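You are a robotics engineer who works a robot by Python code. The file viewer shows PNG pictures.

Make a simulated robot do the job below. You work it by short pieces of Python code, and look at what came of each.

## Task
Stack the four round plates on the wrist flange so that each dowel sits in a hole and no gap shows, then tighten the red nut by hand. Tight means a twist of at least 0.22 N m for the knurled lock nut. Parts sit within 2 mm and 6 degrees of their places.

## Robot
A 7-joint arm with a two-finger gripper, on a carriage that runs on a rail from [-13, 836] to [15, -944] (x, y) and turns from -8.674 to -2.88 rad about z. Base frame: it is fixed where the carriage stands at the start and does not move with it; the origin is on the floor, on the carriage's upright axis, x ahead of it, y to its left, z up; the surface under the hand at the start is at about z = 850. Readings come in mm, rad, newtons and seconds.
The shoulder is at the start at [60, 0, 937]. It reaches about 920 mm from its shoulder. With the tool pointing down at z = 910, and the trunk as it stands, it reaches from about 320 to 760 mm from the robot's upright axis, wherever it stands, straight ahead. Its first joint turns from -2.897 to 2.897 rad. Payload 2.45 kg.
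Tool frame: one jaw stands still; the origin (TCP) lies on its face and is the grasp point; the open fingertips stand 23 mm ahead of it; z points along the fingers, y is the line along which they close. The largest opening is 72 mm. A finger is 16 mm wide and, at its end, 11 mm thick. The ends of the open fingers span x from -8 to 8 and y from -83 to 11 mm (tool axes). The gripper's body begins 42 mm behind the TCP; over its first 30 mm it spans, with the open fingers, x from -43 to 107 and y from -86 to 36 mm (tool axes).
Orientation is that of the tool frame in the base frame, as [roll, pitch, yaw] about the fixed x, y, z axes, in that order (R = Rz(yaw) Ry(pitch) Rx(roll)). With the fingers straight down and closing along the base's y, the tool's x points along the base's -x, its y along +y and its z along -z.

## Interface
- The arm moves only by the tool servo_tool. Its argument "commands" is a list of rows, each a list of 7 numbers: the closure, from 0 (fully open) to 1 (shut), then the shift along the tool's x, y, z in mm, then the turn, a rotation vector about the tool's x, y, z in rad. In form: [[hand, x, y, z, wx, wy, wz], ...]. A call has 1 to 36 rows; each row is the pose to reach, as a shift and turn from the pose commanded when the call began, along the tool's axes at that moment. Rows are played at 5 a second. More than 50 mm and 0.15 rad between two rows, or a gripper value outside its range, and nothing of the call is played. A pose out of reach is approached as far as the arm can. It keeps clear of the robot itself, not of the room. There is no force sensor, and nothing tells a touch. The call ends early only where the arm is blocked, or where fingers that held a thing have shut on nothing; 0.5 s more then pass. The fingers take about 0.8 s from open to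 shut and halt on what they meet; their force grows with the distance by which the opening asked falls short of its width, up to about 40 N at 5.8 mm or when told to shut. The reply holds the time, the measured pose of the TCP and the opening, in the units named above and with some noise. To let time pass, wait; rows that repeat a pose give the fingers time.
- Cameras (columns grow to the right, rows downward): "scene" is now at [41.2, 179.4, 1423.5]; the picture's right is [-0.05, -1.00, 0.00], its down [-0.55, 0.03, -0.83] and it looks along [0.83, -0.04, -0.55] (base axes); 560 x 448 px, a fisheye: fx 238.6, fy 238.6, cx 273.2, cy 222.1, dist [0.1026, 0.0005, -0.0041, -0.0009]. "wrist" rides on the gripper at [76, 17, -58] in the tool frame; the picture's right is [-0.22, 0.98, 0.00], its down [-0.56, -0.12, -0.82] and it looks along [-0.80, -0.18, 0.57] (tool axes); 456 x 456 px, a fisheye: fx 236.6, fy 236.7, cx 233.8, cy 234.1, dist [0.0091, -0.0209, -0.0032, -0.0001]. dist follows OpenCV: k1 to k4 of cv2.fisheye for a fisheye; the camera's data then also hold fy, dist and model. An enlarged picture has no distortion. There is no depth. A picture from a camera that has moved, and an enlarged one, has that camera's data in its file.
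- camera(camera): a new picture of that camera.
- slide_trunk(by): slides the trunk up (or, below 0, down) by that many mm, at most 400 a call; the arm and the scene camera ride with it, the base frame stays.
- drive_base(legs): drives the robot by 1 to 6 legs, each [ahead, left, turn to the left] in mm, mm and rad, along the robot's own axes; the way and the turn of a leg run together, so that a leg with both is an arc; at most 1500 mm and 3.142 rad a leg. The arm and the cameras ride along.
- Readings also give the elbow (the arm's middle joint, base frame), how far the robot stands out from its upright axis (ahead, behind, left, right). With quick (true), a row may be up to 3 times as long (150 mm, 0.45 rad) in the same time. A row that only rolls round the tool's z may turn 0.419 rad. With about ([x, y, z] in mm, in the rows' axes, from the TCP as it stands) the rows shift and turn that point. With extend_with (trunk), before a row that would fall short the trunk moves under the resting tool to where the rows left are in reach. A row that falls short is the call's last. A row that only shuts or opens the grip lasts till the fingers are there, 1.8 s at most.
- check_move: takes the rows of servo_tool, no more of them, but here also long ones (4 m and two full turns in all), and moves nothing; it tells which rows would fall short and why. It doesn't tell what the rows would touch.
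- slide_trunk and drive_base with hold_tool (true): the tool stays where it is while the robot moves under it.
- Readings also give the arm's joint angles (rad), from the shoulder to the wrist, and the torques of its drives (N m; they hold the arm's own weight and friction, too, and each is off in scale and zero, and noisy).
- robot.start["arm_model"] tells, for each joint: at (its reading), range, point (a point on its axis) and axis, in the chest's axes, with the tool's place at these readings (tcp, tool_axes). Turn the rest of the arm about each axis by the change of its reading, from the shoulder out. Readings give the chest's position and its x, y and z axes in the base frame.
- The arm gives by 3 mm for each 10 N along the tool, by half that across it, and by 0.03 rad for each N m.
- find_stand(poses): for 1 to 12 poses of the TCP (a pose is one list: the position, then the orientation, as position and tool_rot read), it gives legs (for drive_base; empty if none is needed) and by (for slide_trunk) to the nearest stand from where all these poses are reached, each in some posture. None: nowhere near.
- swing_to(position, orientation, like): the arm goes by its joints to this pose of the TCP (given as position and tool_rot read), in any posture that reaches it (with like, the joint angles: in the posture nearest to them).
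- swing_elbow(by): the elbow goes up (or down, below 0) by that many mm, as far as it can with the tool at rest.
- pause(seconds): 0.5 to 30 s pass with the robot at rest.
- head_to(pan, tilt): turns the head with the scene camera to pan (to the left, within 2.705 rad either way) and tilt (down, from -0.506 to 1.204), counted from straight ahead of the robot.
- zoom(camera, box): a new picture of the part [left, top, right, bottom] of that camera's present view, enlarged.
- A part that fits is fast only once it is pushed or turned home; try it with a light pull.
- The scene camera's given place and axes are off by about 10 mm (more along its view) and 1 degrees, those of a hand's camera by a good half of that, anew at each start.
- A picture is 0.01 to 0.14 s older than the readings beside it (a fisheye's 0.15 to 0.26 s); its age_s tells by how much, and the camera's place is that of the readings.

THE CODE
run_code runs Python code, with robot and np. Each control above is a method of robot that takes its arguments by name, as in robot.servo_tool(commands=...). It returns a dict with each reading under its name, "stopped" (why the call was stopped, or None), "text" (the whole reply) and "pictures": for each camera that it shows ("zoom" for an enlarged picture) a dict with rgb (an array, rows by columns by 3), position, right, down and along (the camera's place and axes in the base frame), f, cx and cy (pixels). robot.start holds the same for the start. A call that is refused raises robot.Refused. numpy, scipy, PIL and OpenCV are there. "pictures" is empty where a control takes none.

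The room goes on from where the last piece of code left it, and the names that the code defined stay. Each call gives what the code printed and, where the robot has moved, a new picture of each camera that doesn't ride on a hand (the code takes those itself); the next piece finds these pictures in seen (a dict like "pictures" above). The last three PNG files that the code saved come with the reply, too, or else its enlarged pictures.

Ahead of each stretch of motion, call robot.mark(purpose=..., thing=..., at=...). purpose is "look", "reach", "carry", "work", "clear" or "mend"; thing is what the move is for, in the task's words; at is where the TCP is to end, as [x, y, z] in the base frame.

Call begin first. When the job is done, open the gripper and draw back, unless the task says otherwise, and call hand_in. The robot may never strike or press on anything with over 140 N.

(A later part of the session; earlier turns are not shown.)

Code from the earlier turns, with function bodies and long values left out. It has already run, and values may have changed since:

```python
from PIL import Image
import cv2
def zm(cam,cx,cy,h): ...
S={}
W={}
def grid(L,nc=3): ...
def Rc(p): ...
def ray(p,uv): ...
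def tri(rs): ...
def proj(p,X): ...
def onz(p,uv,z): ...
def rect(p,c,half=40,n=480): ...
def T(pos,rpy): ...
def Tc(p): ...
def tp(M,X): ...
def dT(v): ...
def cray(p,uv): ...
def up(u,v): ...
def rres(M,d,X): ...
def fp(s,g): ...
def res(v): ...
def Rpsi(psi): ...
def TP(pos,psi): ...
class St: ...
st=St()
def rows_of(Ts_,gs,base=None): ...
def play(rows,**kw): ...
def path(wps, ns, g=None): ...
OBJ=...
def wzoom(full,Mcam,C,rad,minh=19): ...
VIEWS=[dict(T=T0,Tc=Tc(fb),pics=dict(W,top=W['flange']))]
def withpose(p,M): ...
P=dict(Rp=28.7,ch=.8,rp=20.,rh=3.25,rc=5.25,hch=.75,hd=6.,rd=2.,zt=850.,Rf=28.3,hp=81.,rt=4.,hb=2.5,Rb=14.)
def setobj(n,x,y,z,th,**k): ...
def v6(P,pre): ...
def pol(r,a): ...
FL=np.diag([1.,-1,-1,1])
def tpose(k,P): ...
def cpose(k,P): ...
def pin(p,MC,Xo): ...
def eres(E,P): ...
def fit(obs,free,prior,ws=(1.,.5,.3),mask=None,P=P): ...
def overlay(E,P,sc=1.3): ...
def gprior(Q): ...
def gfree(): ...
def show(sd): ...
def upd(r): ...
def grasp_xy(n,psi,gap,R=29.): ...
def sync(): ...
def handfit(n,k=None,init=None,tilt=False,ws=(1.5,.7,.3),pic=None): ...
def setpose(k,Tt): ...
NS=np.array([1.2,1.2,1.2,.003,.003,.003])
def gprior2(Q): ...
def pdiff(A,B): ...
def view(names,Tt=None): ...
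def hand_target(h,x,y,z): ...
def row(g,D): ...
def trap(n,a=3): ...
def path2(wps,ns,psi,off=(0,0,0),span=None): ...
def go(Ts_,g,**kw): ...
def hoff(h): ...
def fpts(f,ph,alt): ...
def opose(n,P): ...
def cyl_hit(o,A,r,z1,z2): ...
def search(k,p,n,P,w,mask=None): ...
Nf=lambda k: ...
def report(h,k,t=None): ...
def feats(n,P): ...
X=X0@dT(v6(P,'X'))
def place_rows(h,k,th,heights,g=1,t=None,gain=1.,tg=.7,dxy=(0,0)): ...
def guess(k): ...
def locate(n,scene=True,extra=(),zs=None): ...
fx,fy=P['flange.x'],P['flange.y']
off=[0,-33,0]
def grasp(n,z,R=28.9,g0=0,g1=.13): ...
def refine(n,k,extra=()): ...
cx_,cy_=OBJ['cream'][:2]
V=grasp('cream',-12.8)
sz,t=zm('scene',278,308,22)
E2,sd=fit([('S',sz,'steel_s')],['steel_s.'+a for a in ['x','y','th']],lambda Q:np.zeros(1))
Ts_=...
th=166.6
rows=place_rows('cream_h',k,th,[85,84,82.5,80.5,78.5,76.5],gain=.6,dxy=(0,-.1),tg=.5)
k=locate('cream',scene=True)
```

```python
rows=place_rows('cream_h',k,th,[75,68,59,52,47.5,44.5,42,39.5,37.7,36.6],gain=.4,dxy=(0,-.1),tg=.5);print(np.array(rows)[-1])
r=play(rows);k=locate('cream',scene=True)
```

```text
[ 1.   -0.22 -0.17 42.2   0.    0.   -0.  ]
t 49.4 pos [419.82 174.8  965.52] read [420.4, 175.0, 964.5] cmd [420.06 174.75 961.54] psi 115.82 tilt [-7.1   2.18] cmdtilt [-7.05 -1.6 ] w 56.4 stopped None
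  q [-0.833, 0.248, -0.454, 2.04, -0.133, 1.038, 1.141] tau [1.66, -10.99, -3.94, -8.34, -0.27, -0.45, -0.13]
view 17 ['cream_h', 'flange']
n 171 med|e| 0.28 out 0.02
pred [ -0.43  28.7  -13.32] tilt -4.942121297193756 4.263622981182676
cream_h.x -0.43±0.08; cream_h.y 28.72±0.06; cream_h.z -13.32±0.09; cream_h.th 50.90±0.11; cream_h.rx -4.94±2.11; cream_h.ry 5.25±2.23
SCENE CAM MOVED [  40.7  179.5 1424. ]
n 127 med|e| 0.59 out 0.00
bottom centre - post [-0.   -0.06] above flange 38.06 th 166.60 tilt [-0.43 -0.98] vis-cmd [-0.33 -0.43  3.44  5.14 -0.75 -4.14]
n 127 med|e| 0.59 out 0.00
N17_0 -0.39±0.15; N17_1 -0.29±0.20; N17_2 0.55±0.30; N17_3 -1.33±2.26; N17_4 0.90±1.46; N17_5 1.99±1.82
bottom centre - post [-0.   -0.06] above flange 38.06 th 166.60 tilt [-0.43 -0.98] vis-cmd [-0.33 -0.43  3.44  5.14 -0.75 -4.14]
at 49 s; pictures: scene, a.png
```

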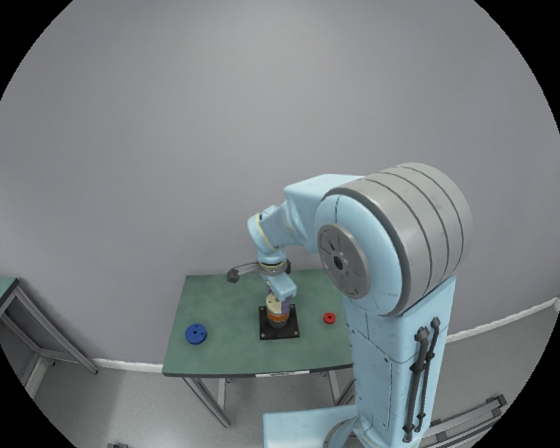

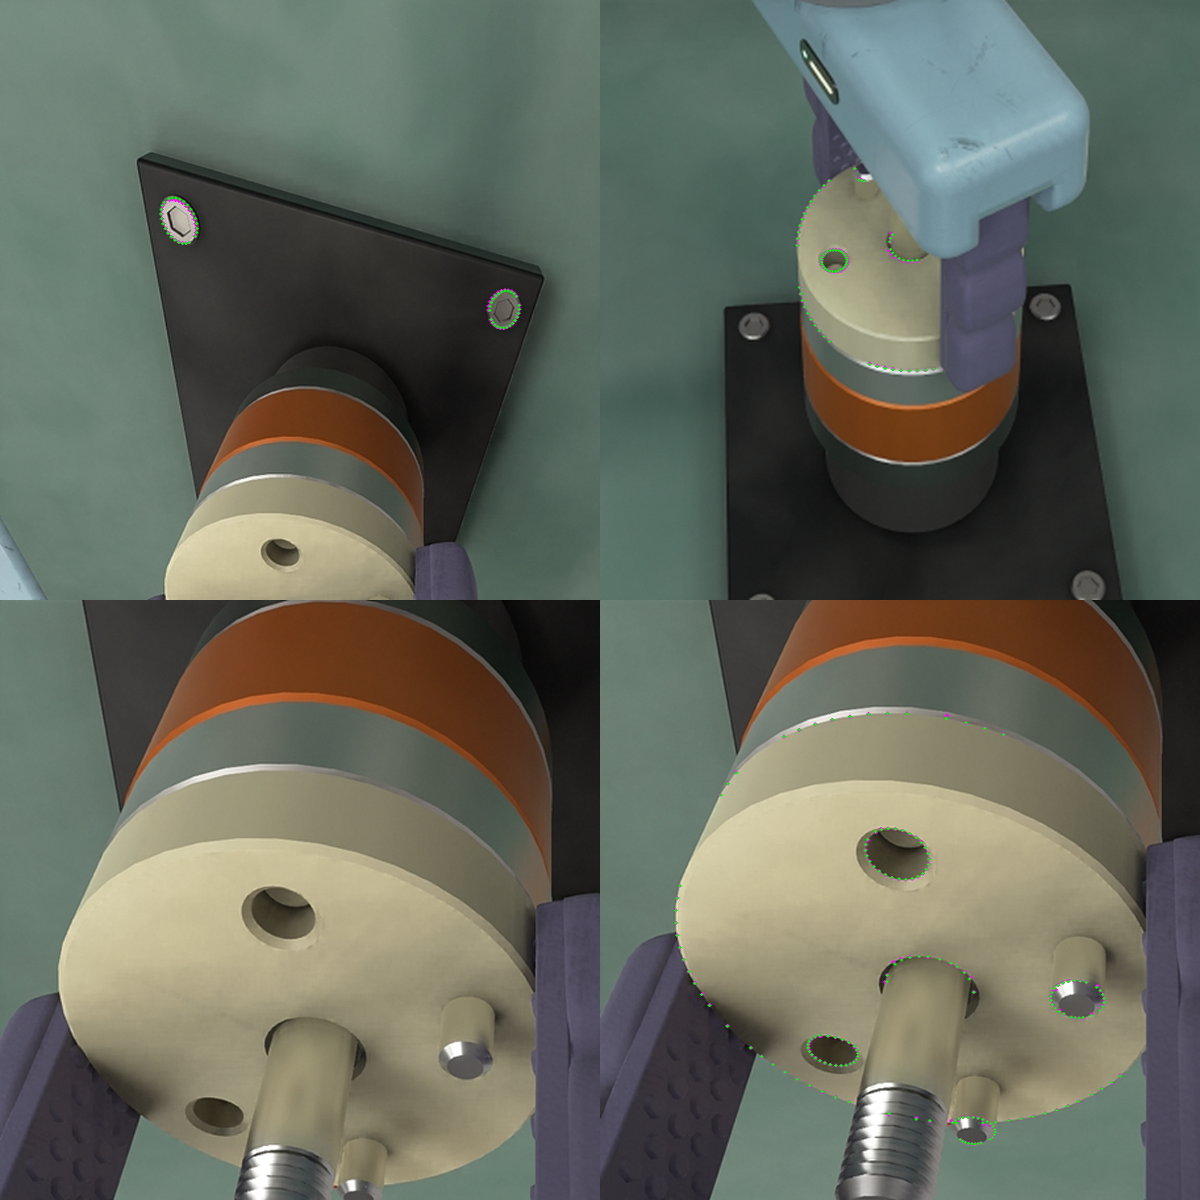

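```python
setobj('cream_s',fx,fy,P['flange.z']+51.1,166.6);STACK=['orange_s','steel_s','cream_s']
bx,by=OBJ['blue'][:2]
Ts_=path2([[fx,fy,971],[fx,fy+2,998],[fx-5,fy+35,1020],[bx+8,by-48,990],[bx,by,899]],[2,2,3,6,6],116,off)
c=robot.check_move(commands=rows_of(Ts_,[0]*len(Ts_),st.cmd))['text'];print(c)
assert c.startswith('every row')
robot.mark(purpose='clear',thing='cream plate',at=[423,178,1010])
r=play([row(0,np.eye(4))])
robot.mark(purpose='reach',thing='blue plate',at=[*map(float,grasp_xy('blue',116,0)),877.5])
r=go(Ts_,0)
V=view(['blue','flange'])
E=handfit('blue',ws=(3,1.5,.7,.3));Image.fromarray(overlay(E,P)[0]).save('a.png')
```

```text
max step 28.6 0.0
every row is in reach
t 50.0 pos [420.16 173.17 963.41] read [419.6, 172.7, 961.0] cmd [420.06 174.75 961.54] psi 115.89 tilt [-6.4   1.14] cmdtilt [-7.05 -1.6 ] w 71.6 stopped None
  q [-0.831, 0.251, -0.452, 2.046, -0.127, 1.03, 1.14] tau [-0.27, -13.86, -2.77, -8.45, 0.12, 0.22, 0.0]
t 54.3 pos [387.81 397.22 900.02] read [387.4, 396.1, 898.0] cmd [386.99 397.74 899.  ] psi 115.85 tilt [ 1.06 -1.27] cmdtilt [-0.  0.] w 71.6 stopped None
  q [-1.112, 0.571, -0.328, 1.737, -0.045, 1.021, 1.531] tau [-0.01, -20.68, -3.08, -8.61, 0.32, 0.19, -0.06]
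view 18 ['blue', 'flange']
n 138 med|e| 0.30 out 0.01
pred [  0.79  33.52 -33.04] tilt 0.40234363674762474 -1.6048756963905266
blue_h.x 0.85±0.06; blue_h.y 32.35±0.06; blue_h.z -32.61±0.11; blue_h.th -165.51±0.23; blue_h.rx -0.45±3.85; blue_h.ry -1.66±4.15
at 54 s; pictures: scene, w.png, a.png
```

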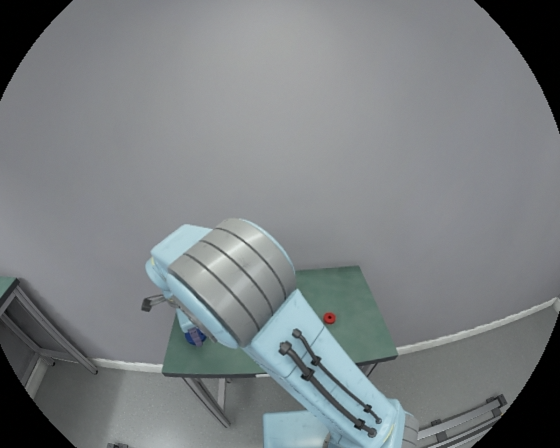

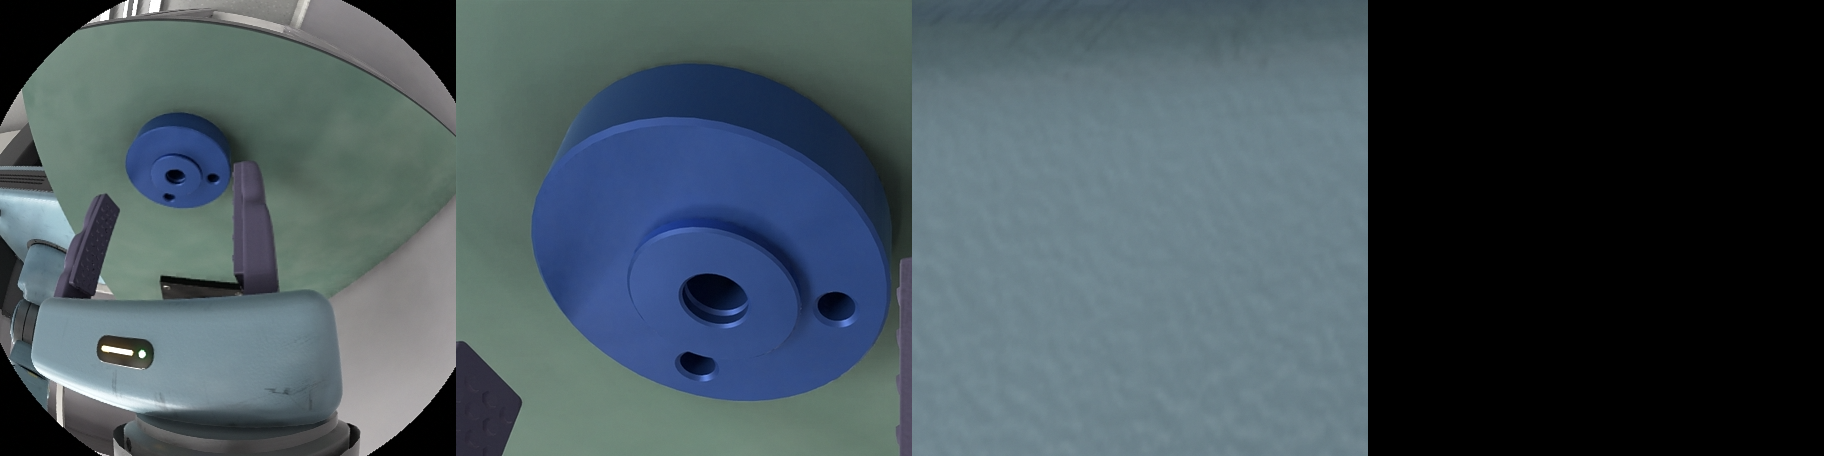

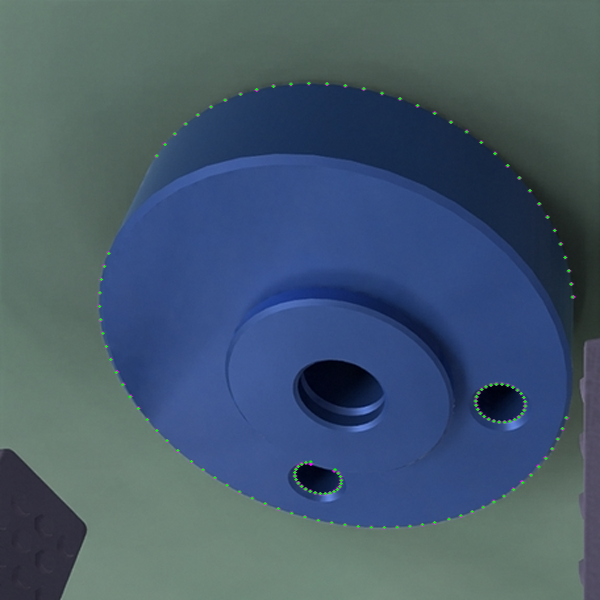

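```python
V=grasp('blue',-10.5)
assert 55<st.r['width']<58 and abs(P['blue_h.y']-28.8)<.6 and abs(P['blue_h.x'])<3
th=341.6
Ts_=path2([[bx+3,by-12,930],[381,250,1016],[fx-.5,fy+5,1016],[fx,fy,1003]],[4,7,6,3],(th-P['blue_h.th'])%360,hoff('blue_h'),span=(2,17))
robot.mark(purpose='carry',thing='blue plate',at=[float(Ts_[-1][0,3]),float(Ts_[-1][1,3]),978])
r=go(Ts_,1);k=locate('blue',scene=True);refine('blue',k)
```

```text
t 56.6 pos [383.9  397.52 879.52] read [384.3, 395.9, 875.5] cmd [383.78 396.9  876.9 ] psi 115.84 tilt [ 1.07 -1.21] cmdtilt [-0.32  1.69] w 56.6 stopped None
  q [-1.112, 0.595, -0.319, 1.766, -0.012, 0.956, 1.545] tau [-0.48, -20.94, -3.61, -8.73, 0.21, 0.25, -0.02]
view 19 ['blue_h']
n 117 med|e| 0.26 out 0.00
pred [  0.   28.9 -11. ] tilt 0.0 0.0
blue_h.x -0.48±0.07; blue_h.y 28.71±0.07; blue_h.z -11.33±0.11; blue_h.th -165.38±0.25; blue_h.rx -0.61±3.37; blue_h.ry -2.10±3.61
max step 25.0 42.0
t 60.9 pos [ 408.13  185.67 1014.95] read [408.6, 186.2, 1012.5] cmd [ 409.2   185.93 1014.33] psi 146.98 tilt [-0.37  4.46] cmdtilt [-0. -0.] w 56.6 stopped None
  q [-0.799, 0.161, -0.353, 1.972, -0.262, 1.199, 0.663] tau [-0.36, -12.91, -2.75, -10.13, 0.12, 0.25, -0.03]
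view 20 ['blue_h', 'flange']
n 120 med|e| 0.24 out 0.01
pred [ -0.48  28.71 -11.33] tilt -0.6059384181179682 -2.1041357485591985
blue_h.x -0.61±0.07; blue_h.y 28.82±0.07; blue_h.z -11.50±0.11; blue_h.th -165.33±0.25; blue_h.rx -0.43±3.27; blue_h.ry -3.56±3.55
n 178 med|e| 0.29 out 0.00
bottom centre - post [-1.17  0.59] above flange 88.63 th 341.62 tilt [ 5.76 -4.51] vis-cmd [-1.08  0.65  2.74  2.2   3.01 -0.56]
n 234 med|e| 0.46 out 0.03
N20_0 0.43±0.12; N20_1 0.84±0.08; N20_2 -1.93±0.15; N20_3 3.94±0.93; N20_4 1.32±0.91; N20_5 0.21±1.38
bottom centre - post [-1.08  0.59] above flange 88.45 th 341.63 tilt [ 6.38 -4.18] vis-cmd [-0.97  0.66  2.55  1.88  3.63 -0.32]
n 279 med|e| 0.34 out 0.02
N20_0 0.51±0.21; N20_1 0.77±0.15; N20_2 -2.10±0.27; N20_3 3.36±1.27; N20_4 1.00±1.15; N20_5 0.33±1.41; cream_s.x 393.87±0.16; cream_s.y 161.29±0.09; cream_s.z 951.09±0.25; cream_s.th 166.37±0.27
bottom centre - post [-1.17  0.59] above flange 88.61 th 341.63 tilt [ 5.79 -4.49] vis-cmd [-1.08  0.65  2.72  2.19  3.04 -0.44]
stack top [-0.1, -0.31, 50.43]
at 61 s; pictures: scene, a.png
```

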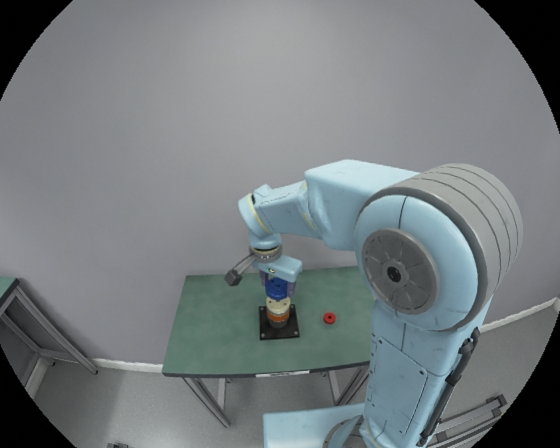

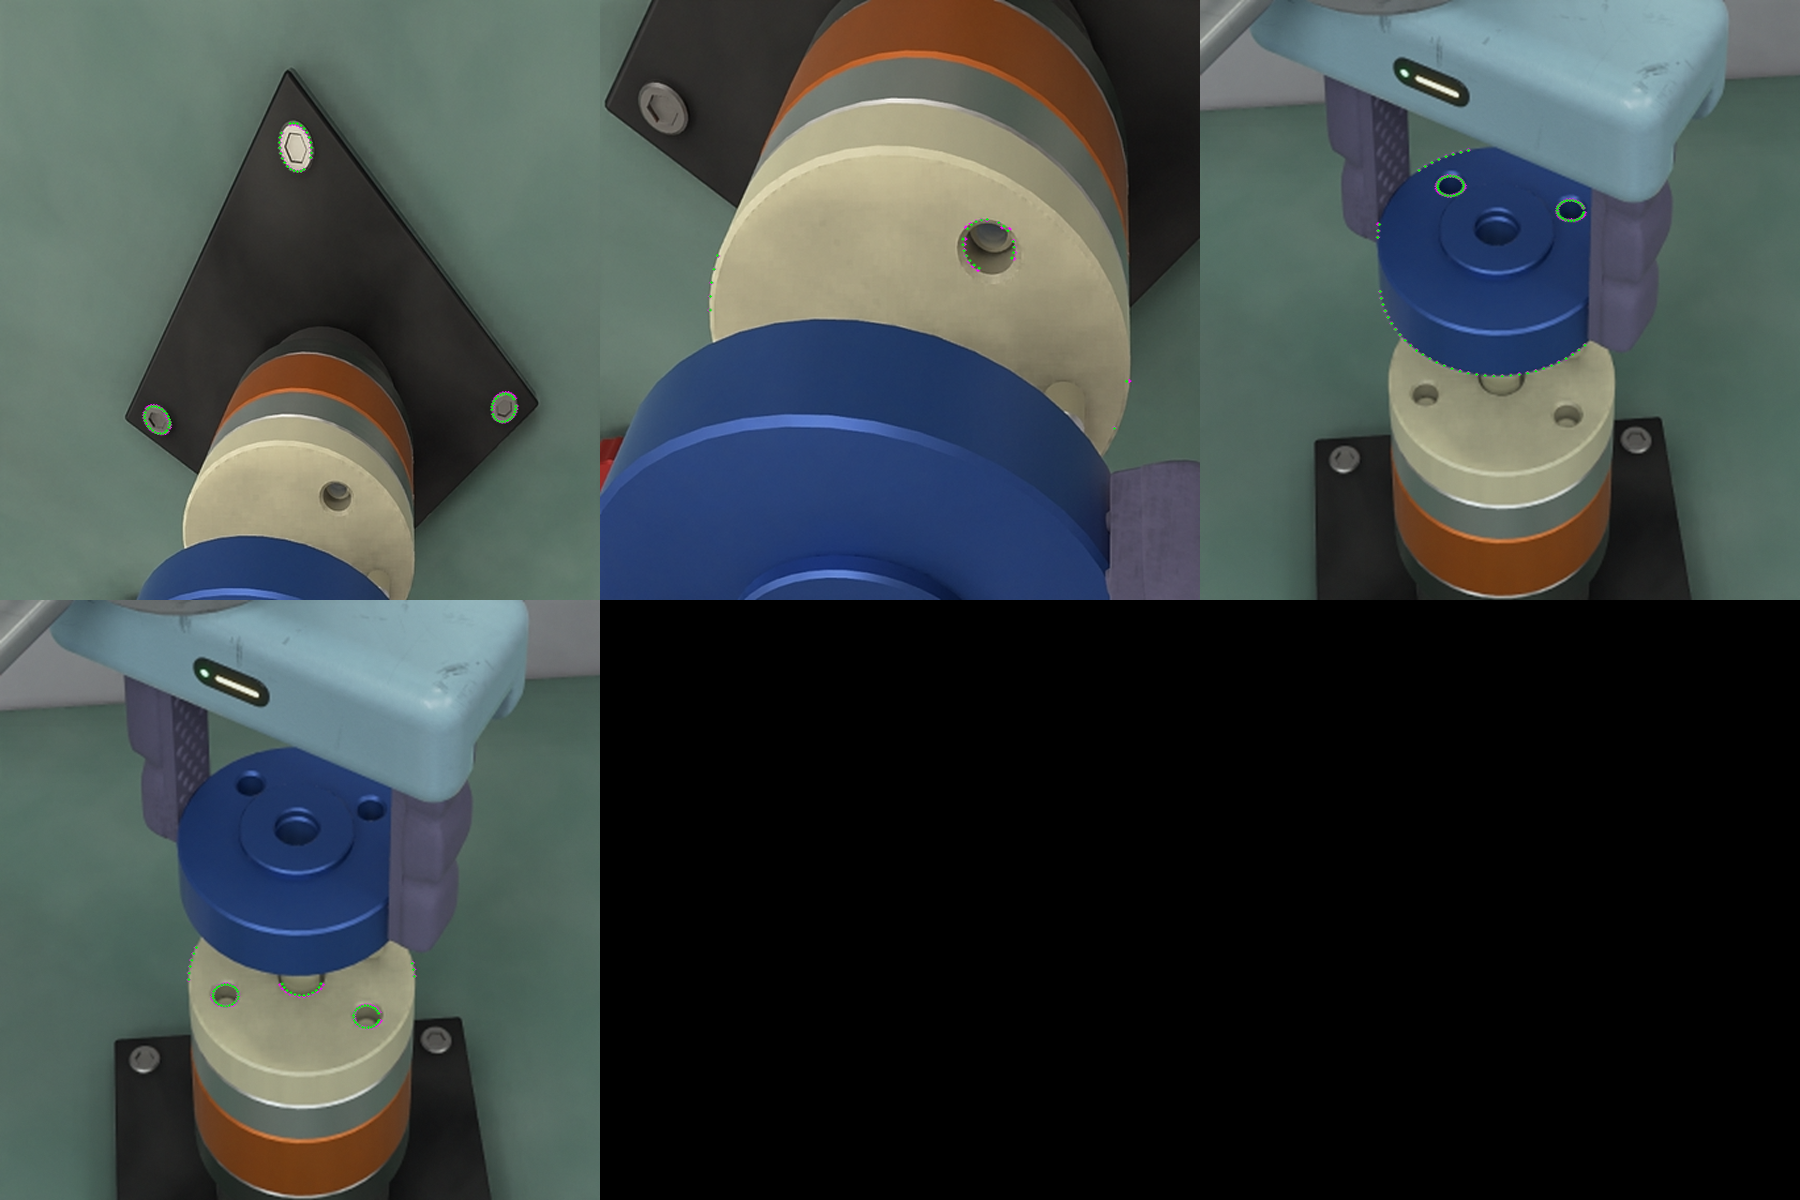

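```python
th=341.5
rows=place_rows('blue_h',k,th,[87,85,83,81,79,76.5],gain=.55,tg=.4);print(np.array(rows)[-1])
r=play(rows);k=locate('blue',scene=True)
M=opose('blue_h@%d'%k,P);hgt=M[2,3]-P['blue.t']-P['flange.z']
assert hgt<79.3
rows=place_rows('blue_h',k,th,[74,68,62,58.5,56,53.5,51,49.8,49],gain=.4,tg=.3);print(np.array(rows)[-1])
r=play(rows);k=locate('blue',scene=True)
```

```text
[ 1.   -0.74  0.08 12.11  0.   -0.    0.  ]
t 62.4 pos [ 408.96  185.95 1003.89] read [409.6, 184.6, 1001.6] cmd [ 409.87  185.6  1002.22] psi 147.00 tilt [-0.22  2.03] cmdtilt [ 2.31 -1.8 ] w 56.6 stopped None
  q [-0.794, 0.176, -0.351, 1.991, -0.241, 1.157, 0.668] tau [-0.26, -13.16, -2.49, -9.24, 0.19, 0.17, 0.0]
view 21 ['blue_h', 'flange']
n 120 med|e| 0.22 out 0.01
pred [ -0.61  28.82 -11.5 ] tilt -0.42762375656249435 -3.56279780056613
blue_h.x -0.58±0.07; blue_h.y 28.77±0.07; blue_h.z -11.42±0.11; blue_h.th -165.30±0.25; blue_h.rx -0.37±3.25; blue_h.ry -3.59±3.52
n 175 med|e| 0.35 out 0.00
bottom centre - post [ 0.22 -0.33] above flange 75.90 th 341.65 tilt [ 3.05 -5.16] vis-cmd [-0.43 -0.01  2.1   4.69  2.55  1.62]
n 204 med|e| 0.40 out 0.01
N21_0 -0.81±0.12; N21_1 0.12±0.08; N21_2 -0.11±0.15; N21_3 0.61±0.98; N21_4 1.33±1.01; N21_5 1.00±1.40
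bottom centre - post [ 0.44 -0.31] above flange 75.61 th 341.64 tilt [ 4.48 -4.52] vis-cmd [-0.17  0.02  1.78  4.05  3.98  1.48]
[ 1.    0.13 -0.   26.62  0.   -0.    0.  ]
t 64.3 pos [409.42 185.36 979.75] read [409.5, 184.6, 977.9] cmd [409.82 185.61 975.6 ] psi 146.56 tilt [-0.56 -1.3 ] cmdtilt [ 3.65 -3.17] w 56.6 stopped None
  q [-0.787, 0.208, -0.346, 2.033, -0.202, 1.07, 0.693] tau [0.94, -10.75, -3.95, -7.79, -0.68, -0.31, -0.12]
view 22 ['blue_h', 'flange']
n 98 med|e| 0.19 out 0.00
pred [ -0.58  28.77 -11.42] tilt -0.37147093474633613 -3.5946753707712493
blue_h.x -0.55±0.08; blue_h.y 28.75±0.07; blue_h.z -11.34±0.13; blue_h.th -164.96±0.45; blue_h.rx -2.51±4.10; blue_h.ry -4.71±3.81
SCENE CAM MOVED [  40.7  179.6 1424.1]
n 165 med|e| 0.49 out 0.00
bottom centre - post [-0.01 -0.31] above flange 50.83 th 341.54 tilt [ 0.44 -5.41] vis-cmd [-0.48 -0.15  3.56  3.9   1.55 -3.89]
n 165 med|e| 0.49 out 0.00
N22_0 0.12±0.19; N22_1 0.05±0.15; N22_2 0.59±0.26; N22_3 -3.15±1.58; N22_4 -1.10±1.43; N22_5 1.16±1.45
bottom centre - post [-0.01 -0.31] above flange 50.83 th 341.54 tilt [ 0.44 -5.41] vis-cmd [-0.48 -0.15  3.56  3.9   1.55 -3.89]
at 64 s; pictures: scene, a.png
```

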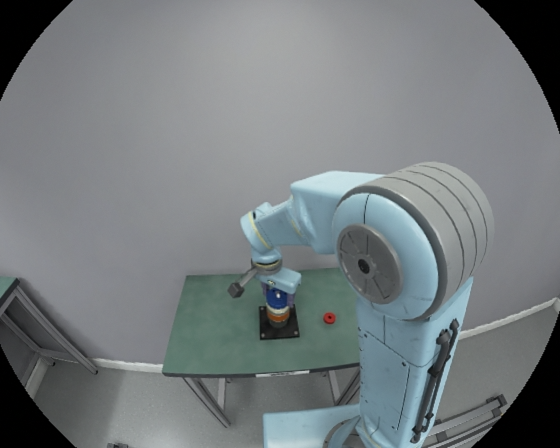

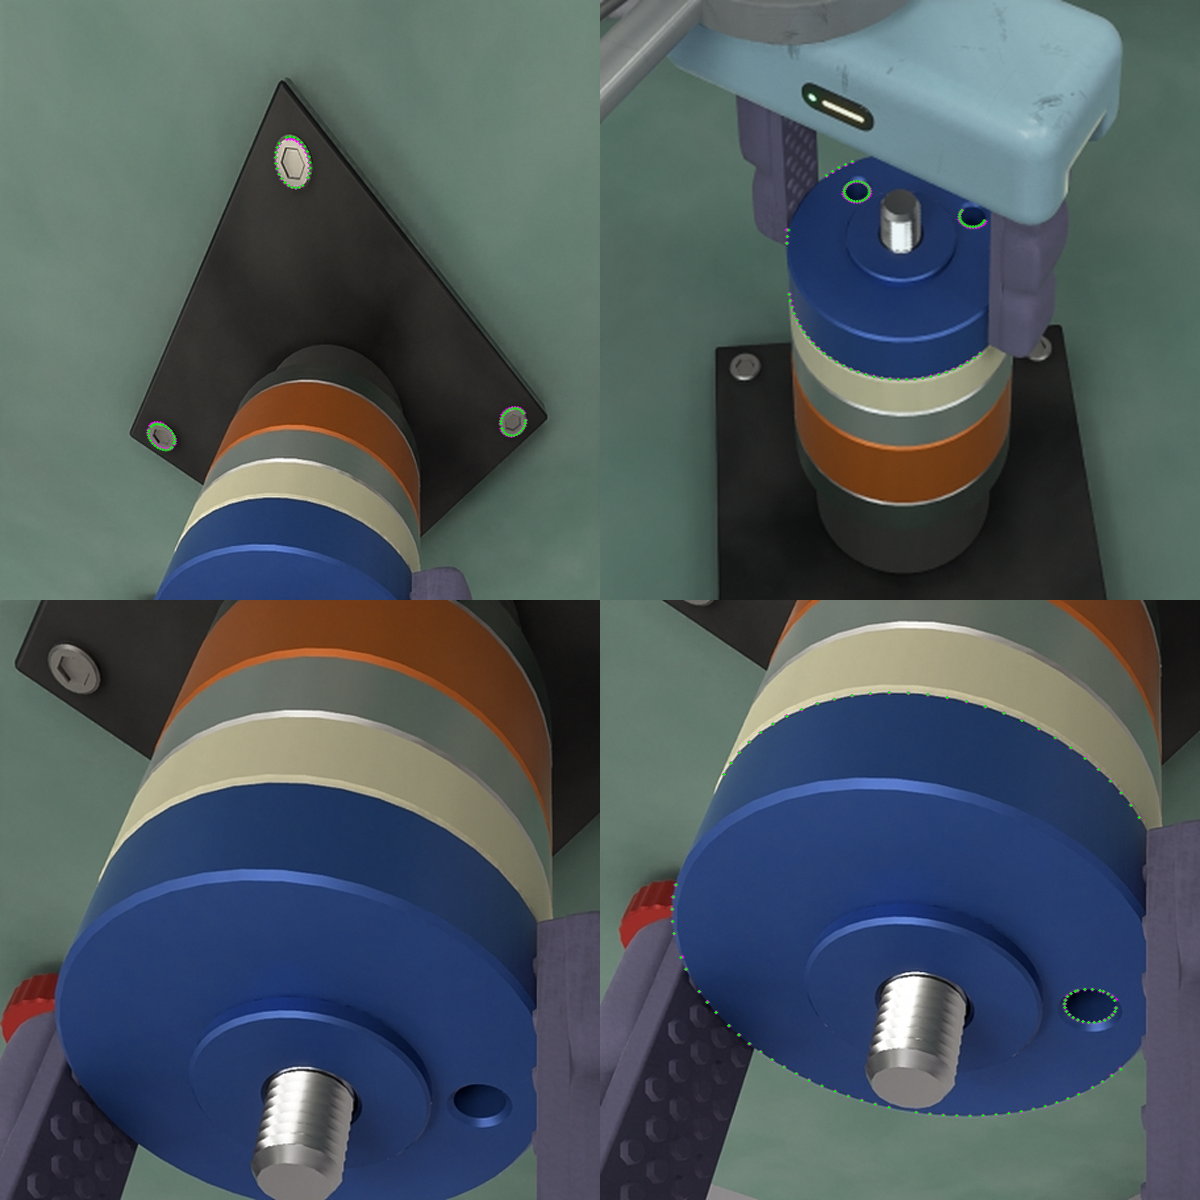

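```python
V=VIEWS[k]
V['pics']['top']=wzoom(st.full,tpose(k,P)@X,[fx,fy,977],9,minh=20)
_f3=feats
P.update(Rn=17.,Rnt=16.,rn=5.6);setobj('nut',389.3,21.2,866,0,t=15)
def feats(n,P):
    if n.split('_')[0]=='nut':return [('flat',0,0,P['Rnt'],0,0,0),('flat',0,0,P['rn'],0,0,0)]
    L=_f3(n,P)
    if n.startswith('blue'):
        L+=[('near',0,0,P['Rp'],-P['ch'],P['Rp'],-P['ch']),('near',0,0,P['Rb'],P['hb']-.7,P['Rb'],P['hb']-.7)]
    return L
Image.fromarray(grid([rect(withpose(VIEWS[13]['pics']['nut'],cpose(13,P)),[389.3,21.2,866],24,480),rect(withpose(VIEWS[14]['pics']['nut'],cpose(14,P)),[389.3,21.2,866],24,480),rect(withpose(S['nut'],cpose('S',P)),[389.3,21.2,866],24,480),rect(withpose(W['nut'],cpose(0,P)),[389.3,21.2,866],24,480)],4)).save('r.png')
def vrect(p,M,c,half=15,n=750,fwd=0):
    q=withpose(p,M);d=M[:3,3]-c;d[2]=0;d/=np.linalg.norm(d);u=np.cross([0,0,1],d);g=(np.arange(n)-(n-1)/2)*2*half/n
    U,Z=np.meshgrid(g,-g);Xw=np.array(c)+fwd*d+U.reshape(-1,1)*u+Z.reshape(-1,1)*np.array([0,0,1.]);uv=proj(q,Xw).astype(np.float32)
    return cv2.remap(p['rgb'],uv[:,0].reshape(n,n),uv[:,1].reshape(n,n),cv2.INTER_CUBIC)
Image.fromarray(np.hstack([vrect(V['pics']['top'],cpose(k,P),np.array([fx,fy,975.])),vrect(V['pics']['blue_h'],cpose(k,P),np.array([fx,fy,970.]))])).save('z.png')
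```

```text
at 64 s; pictures: r.png, z.png
```

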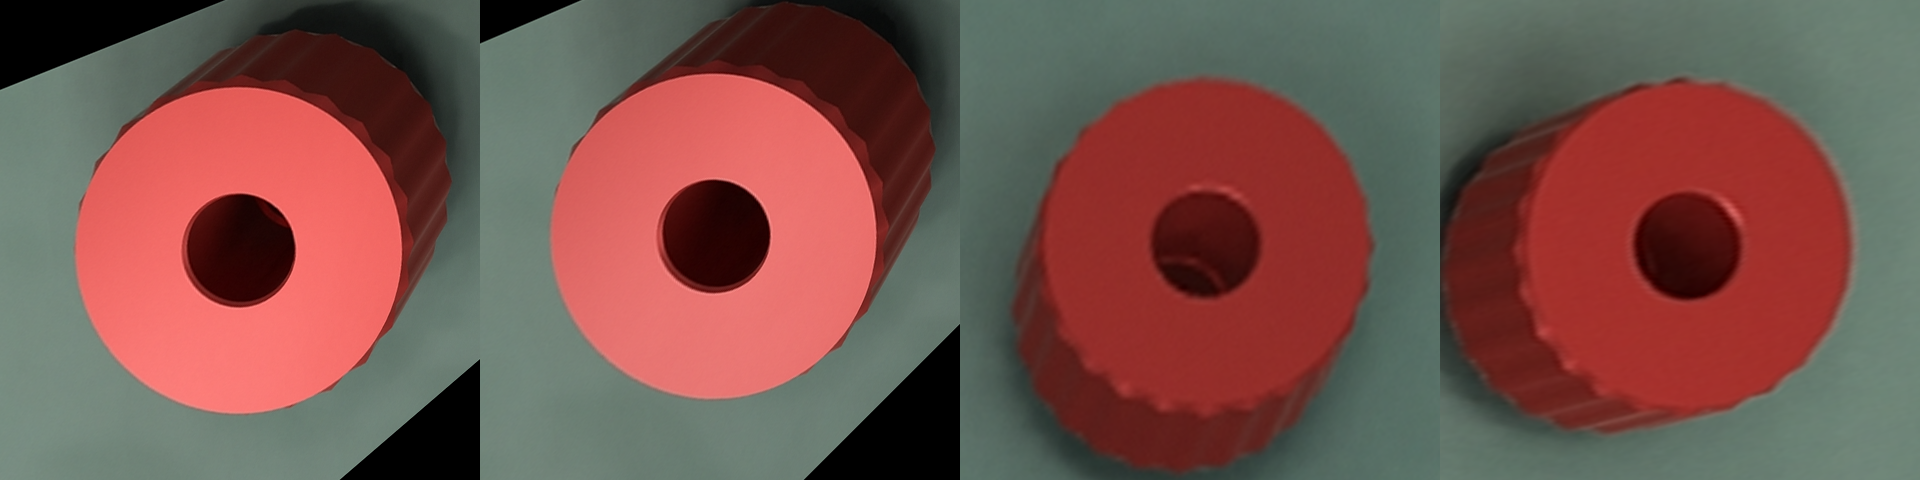

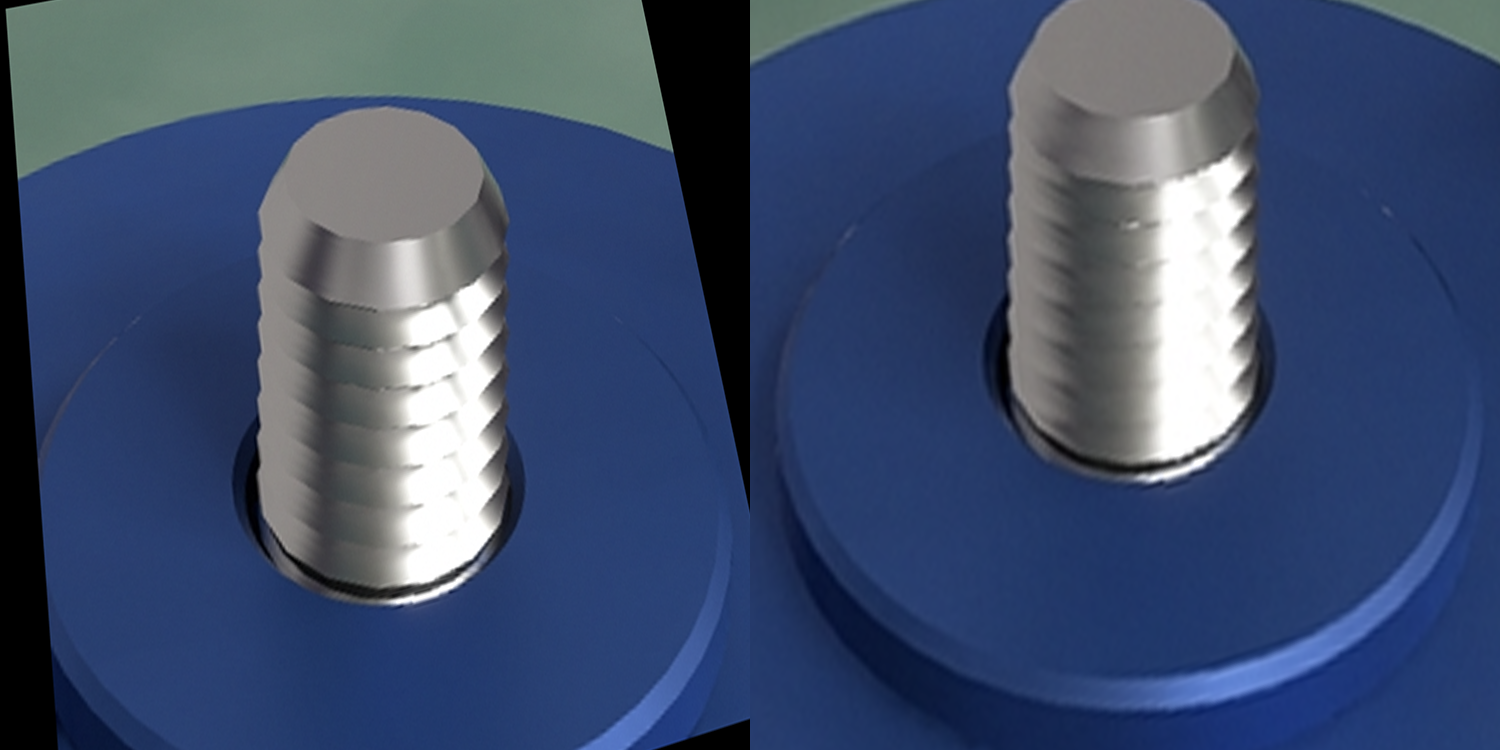

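```python
P.update(Rn=17.5,Rnt=16.3,rn=5.65);P['nut.x']=388.6
ob=[(13,VIEWS[13]['pics']['nut'],'nut'),('S',S['nut'],'nut'),(0,W['nut'],'nut')]
E,sd=fit(ob,['nut.x','nut.y','nut.z','Rnt','rn'],lambda Q:np.zeros(1),ws=(1,.5,.3));show(sd)
P['nut.t']=P['nut.z']-P['zt'];OBJ['nut']=[P['nut.'+a] for a in 'xyz'];print(P['nut.t'])
P['hb']=3.
E,sd=fit([('H',VIEWS[22]['pics']['blue_h'],'blue_h')],['Rb','hb'],lambda Q:np.zeros(1),ws=(.5,.3));show(sd)
setobj('blue_s',fx,fy-.3,P['flange.z']+67.1,341.5);STACK=['orange_s','steel_s','cream_s','blue_s']
nx,ny=OBJ['nut'][:2]
offn=[0,-22,0];c0=tp(st.cmd,[0,-22+4,0])[0]
Ts_=path2([[c0[0],c0[1],985],[c0[0],c0[1]-1,1008],[c0[0]-2,c0[1]-32,1026],[nx+1,ny+30,990],[nx,ny,898]],[2,2,3,6,6],250,offn,span=(4,19))
gs=np.r_[np.zeros(8),np.linspace(0,.32,6),np.full(5,.32)]
c=robot.check_move(commands=rows_of(Ts_,gs,st.cmd))['text'];print(c)
assert c.startswith('every row')
robot.mark(purpose='clear',thing='blue plate',at=[412,189,1015])
r=play([row(0,np.eye(4))])
robot.mark(purpose='reach',thing='red nut',at=[*map(float,grasp_xy('nut',250,0,17.5)),876.5])
r=go(Ts_,gs)
V=view(['nut','flange'])
def nutfit(k,pic,init,ws=(3,1.5,.7,.3),ts=5.):
    h='nut_h';M=init
    setobj(h,*M[:3,3],0);P[h+'.rx']=rx=-M[1,2]*1e3;P[h+'.ry']=ry=M[0,2]*1e3
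    E,sd=fit([('H',pic,h)],[h+'.'+a for a in['x','y','z','rx','ry']],lambda Q:np.array([Q[h+'.rx']-rx,Q[h+'.ry']-ry])/ts,ws=ws)
    print('pred',M[:3,3]);show(sd);return E
k=len(VIEWS)-1
E=nutfit(k,V['pics']['nut'],FL@np.linalg.inv(tpose(k,P))@opose('nut',P))
sz,t=zm('scene',278,306,22)
Image.fromarray(np.hstack([overlay(E,P)[0],cv2.resize(sz['rgb'],(600,600),interpolation=cv2.INTER_CUBIC)])).save('a.png')
```

```text
n 315 med|e| 0.41 out 0.02
nut.x 388.70±0.04; nut.y 20.93±0.04; nut.z 866.63±0.05; Rnt 16.23±0.02; rn 5.63±0.03
15.927347909439732
n 162 med|e| 0.20 out 0.07
Rb 13.97±0.07; hb 2.96±0.11
max step 22.7 139.0
every row is in reach
t 64.9 pos [410.19 185.56 976.03] read [412.1, 185.7, 975.3] cmd [409.82 185.61 975.6 ] psi 146.60 tilt [ 0.06 -0.23] cmdtilt [ 3.65 -3.17] w 71.7 stopped None
  q [-0.784, 0.213, -0.346, 2.037, -0.195, 1.059, 0.689] tau [-0.46, -13.44, -3.36, -7.76, -0.16, 0.4, 0.03]
t 69.2 pos [365.57  28.69 898.93] read [366.3, 29.2, 897.9] cmd [368.02  28.45 898.  ] psi 250.04 tilt [-4.63 -1.4 ] cmdtilt [-0. -0.] w 48.3 stopped None
  q [-0.468, 0.171, -0.412, 2.414, -0.049, 0.67, -1.435] tau [-0.7, -10.96, -2.99, -7.86, 0.09, 0.01, 0.04]
view 23 ['nut', 'flange']
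n 95 med|e| 1.35 out 0.20
pred [ -0.69  24.51 -32.21]
nut_h.x 1.37±0.18; nut_h.y 22.50±0.09; nut_h.z -29.16±0.22; nut_h.rx 6.14±3.76; nut_h.ry 6.56±3.80
at 69 s; pictures: scene, w.png, a.png
```

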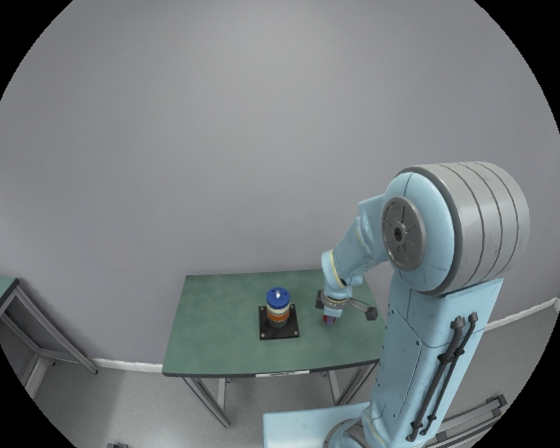

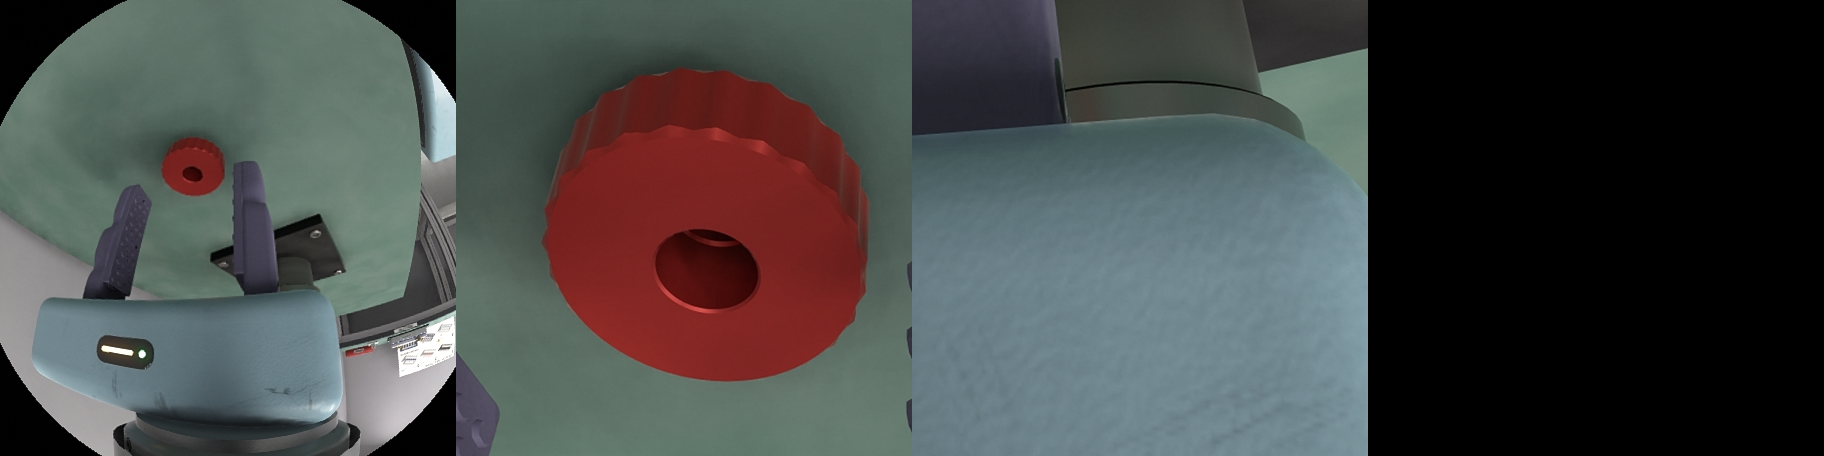

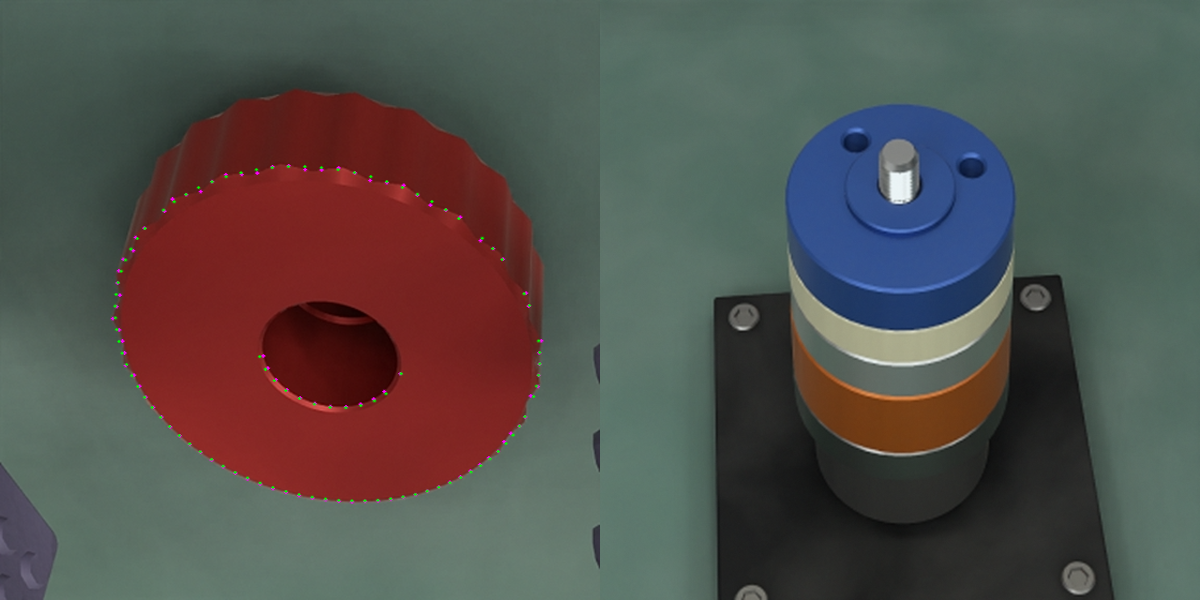

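```python
V['pics']['base']=wzoom(st.full,st.T@X,[P['base.x'],P['base.y'],862],64)
for p in V['pics'].values():p['w']=48.3
V['pics']['base']['occ']=[('flange',25,-40,0)]
P.update(Rk=17.1,zk=-10.,ak=.4,nk=24,nch=.4)
KN=[False]
_f4=feats
def feats(n,P):
    if n.split('_')[0]=='nut':
        L=[('farx',0,0,P['Rnt'],0,P['Rnt'],0),('hole',0,0,P['rn']-P['nch'],-P['nch'],P['rn'],0)]
        if KN[0]:L.append(('near',0,0,P['Rk'],P['zk'],P['Rk'],P['zk']))
        return L
    return _f4(n,P)
_search=search
def search(k,p,n,P,w,mask=None):
    k,p,n,out=_search(k,p,n,P,w,mask)
    if n.startswith('nut'):
        MC=np.linalg.inv(cpose(k,P))@opose(n,P);co=np.linalg.inv(MC)[:3,3];fs=feats(n,P);o2=[]
        if KN[0]:
            out=[o for o in out if o[0]!=2]+[(*o[:5],o[5]*3) for o in _search(k,p,n,P,max(w,.8),mask)[3] if o[0]==2]
        for o in out:
            if fs[o[0]][0]=='farx':
                v=co-fpts(fs[o[0]],o[1],o[2]);vr=v[:,0]*np.cos(o[1])+v[:,1]*np.sin(o[1]);s=-vr>.7*v[:,2]
                if s.sum()<4:continue
                o=(o[0],*[x[s] for x in o[1:]])
            o2.append(o)
        out=o2
    return k,p,n,out
G=st.cmd.copy();G[:3,3]+=[-1,0.5,1];setpose(23,G)
ob23=[(23,V['pics']['nut'],'nut'),(23,V['pics']['base'],'base')]
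E,sd=fit(ob23,Nf(23),lambda Q:v6(Q,'N23_')/NS,ws=(2,1.5,1,.5,.3));show(sd)
KN[0]=True
E,sd=fit(ob23[:1]+ob,['zk'],lambda Q:np.zeros(1),ws=(2,1,));show(sd)
E,sd=fit(ob23+ob,Nf(23)+['nut.x','nut.y','nut.z','Rnt','rn','Rk','zk','nch'],lambda Q:v6(Q,'N23_')/NS,ws=(.5,.3));show(sd)
Eh=nutfit(23,V['pics']['nut'],FL@np.linalg.inv(tpose(23,P))@opose('nut',P),ws=(.5,.3))
Image.fromarray(grid(overlay(E+Eh,P))).save('a.png')
```

```text
n 131 med|e| 1.12 out 0.08
N23_0 0.15±0.16; N23_1 -0.80±0.14; N23_2 0.86±0.23; N23_3 0.66±1.61; N23_4 0.58±1.52; N23_5 0.59±1.19
n 356 med|e| 0.40 out 0.09
zk -9.48±0.14
n 423 med|e| 0.29 out 0.01
N23_0 0.36±0.14; N23_1 -0.72±0.14; N23_2 0.62±0.22; N23_3 1.35±1.60; N23_4 1.20±1.49; N23_5 1.13±1.15; nut.x 388.73±0.05; nut.y 20.86±0.05; nut.z 866.68±0.24; Rnt 16.22±0.22; rn 5.71±0.24; Rk 16.68±0.15; zk -10.34±0.39; nch 0.32±0.24
n 93 med|e| 0.23 out 0.00
pred [ -1.06  23.81 -31.56]
nut_h.x -1.06±0.22; nut_h.y 23.81±0.12; nut_h.z -31.56±0.27; nut_h.rx 2.77±3.97; nut_h.ry 3.85±4.03
at 69 s; pictures: a.png
```

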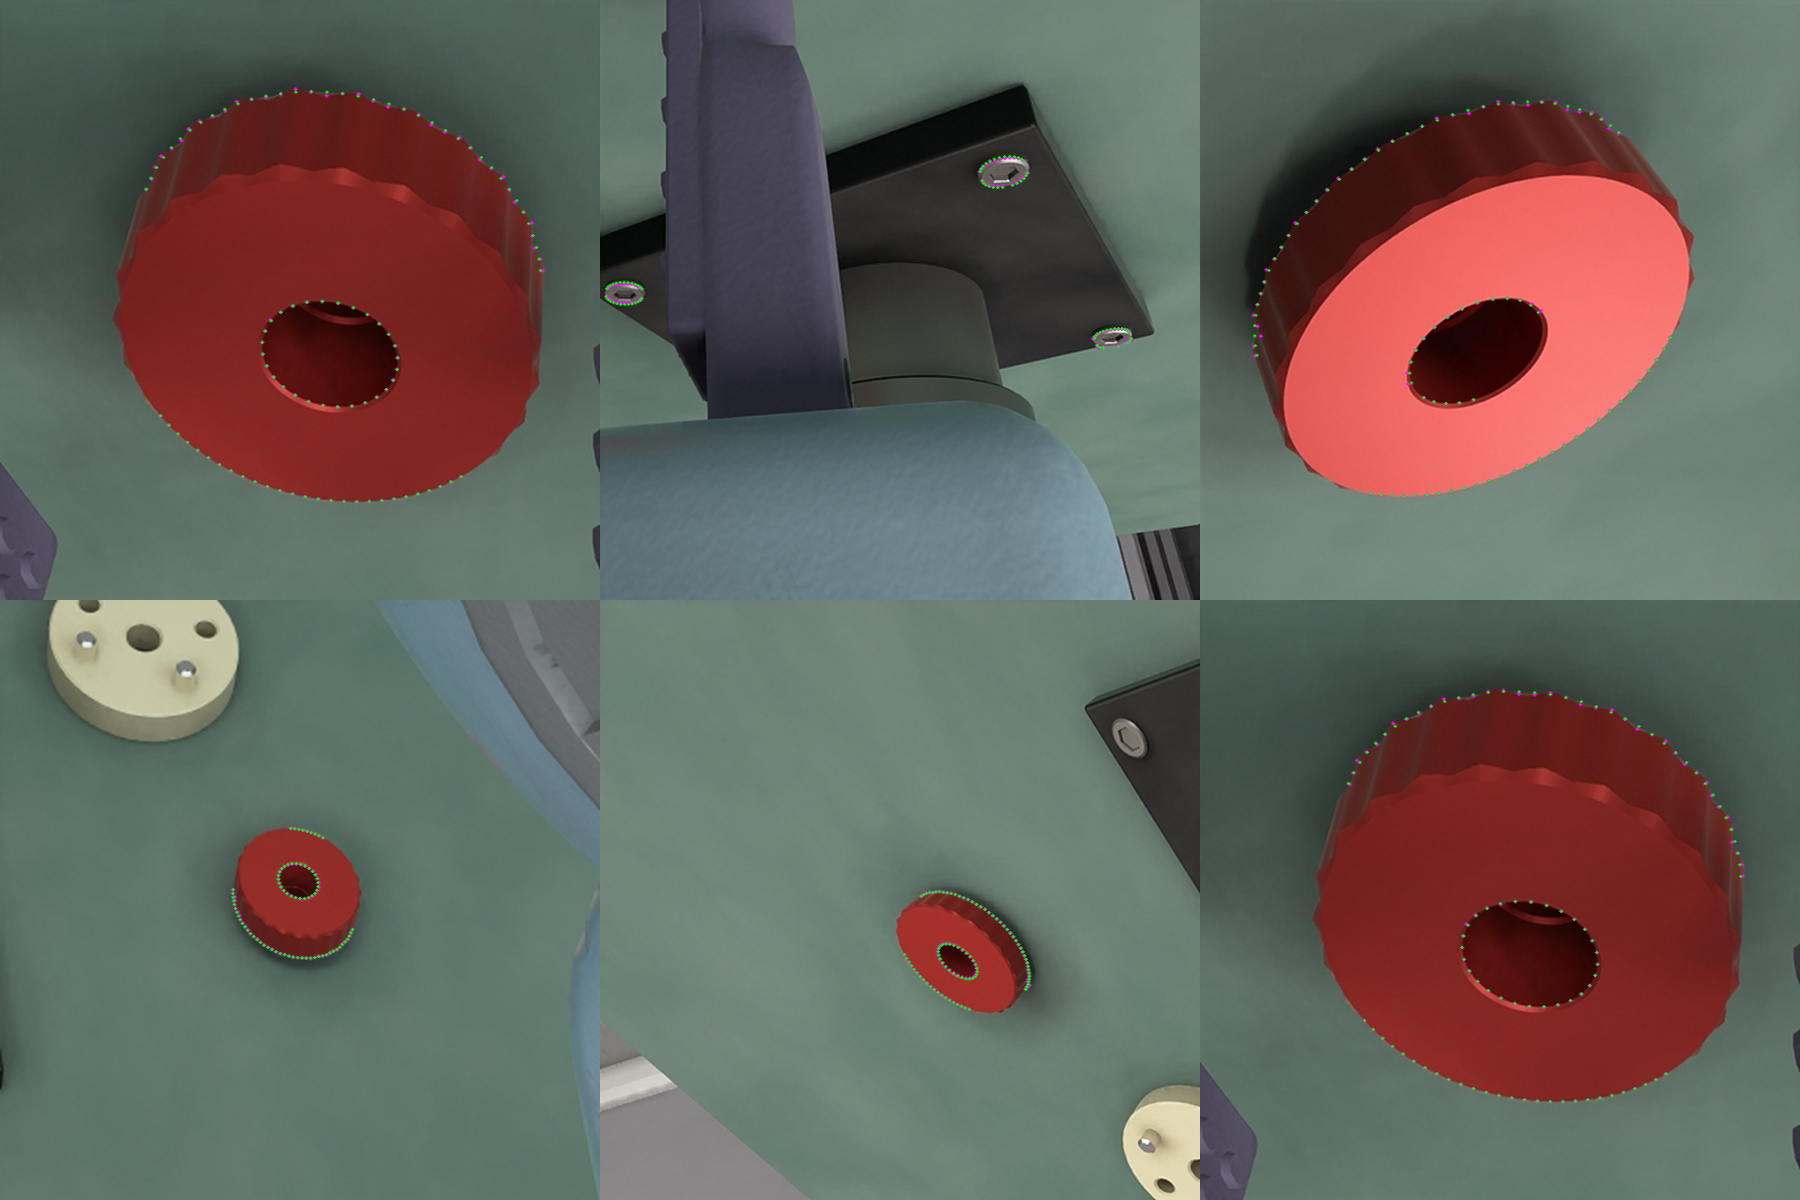

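```python
P['Rn']=17.;P['nut.t']=16.
_handfit=handfit
def handfit(n,k=None,init=None,tilt=False,ws=(1.5,.7,.3),pic=None):
    if n=='nut':return nutfit(k,pic,init,ws=tuple(min(w,1.2) for w in ws)+(.3,),ts=8.)
    return _handfit(n,k,init,tilt,ws,pic)
P['nut_h.x']*=.6;P['nut_h.rx']*=.5;P['nut_h.ry']*=.5
V=grasp('nut',-9.7,R=17.2,g0=.32,g1=.44)
```

```text
t 71.3 pos [373.66  25.38 876.44] read [373.8, 25.4, 875.6] cmd [374.21  26.72 876.11] psi 249.89 tilt [ 2.83 -1.36] cmdtilt [1.96 1.33] w 32.1 stopped None
  q [-0.426, 0.236, -0.386, 2.424, 0.031, 0.581, -1.475] tau [-0.59, -11.59, -2.64, -7.22, 0.2, -0.07, -0.04]
view 24 ['nut_h']
n 89 med|e| 0.21 out 0.00
pred [  0.   17.2 -10.2]
nut_h.x -0.33±0.24; nut_h.y 16.61±0.12; nut_h.z -10.11±0.24; nut_h.rx -4.03±4.41; nut_h.ry -0.42±4.73
at 71 s; pictures: scene, w.png, a.png
```

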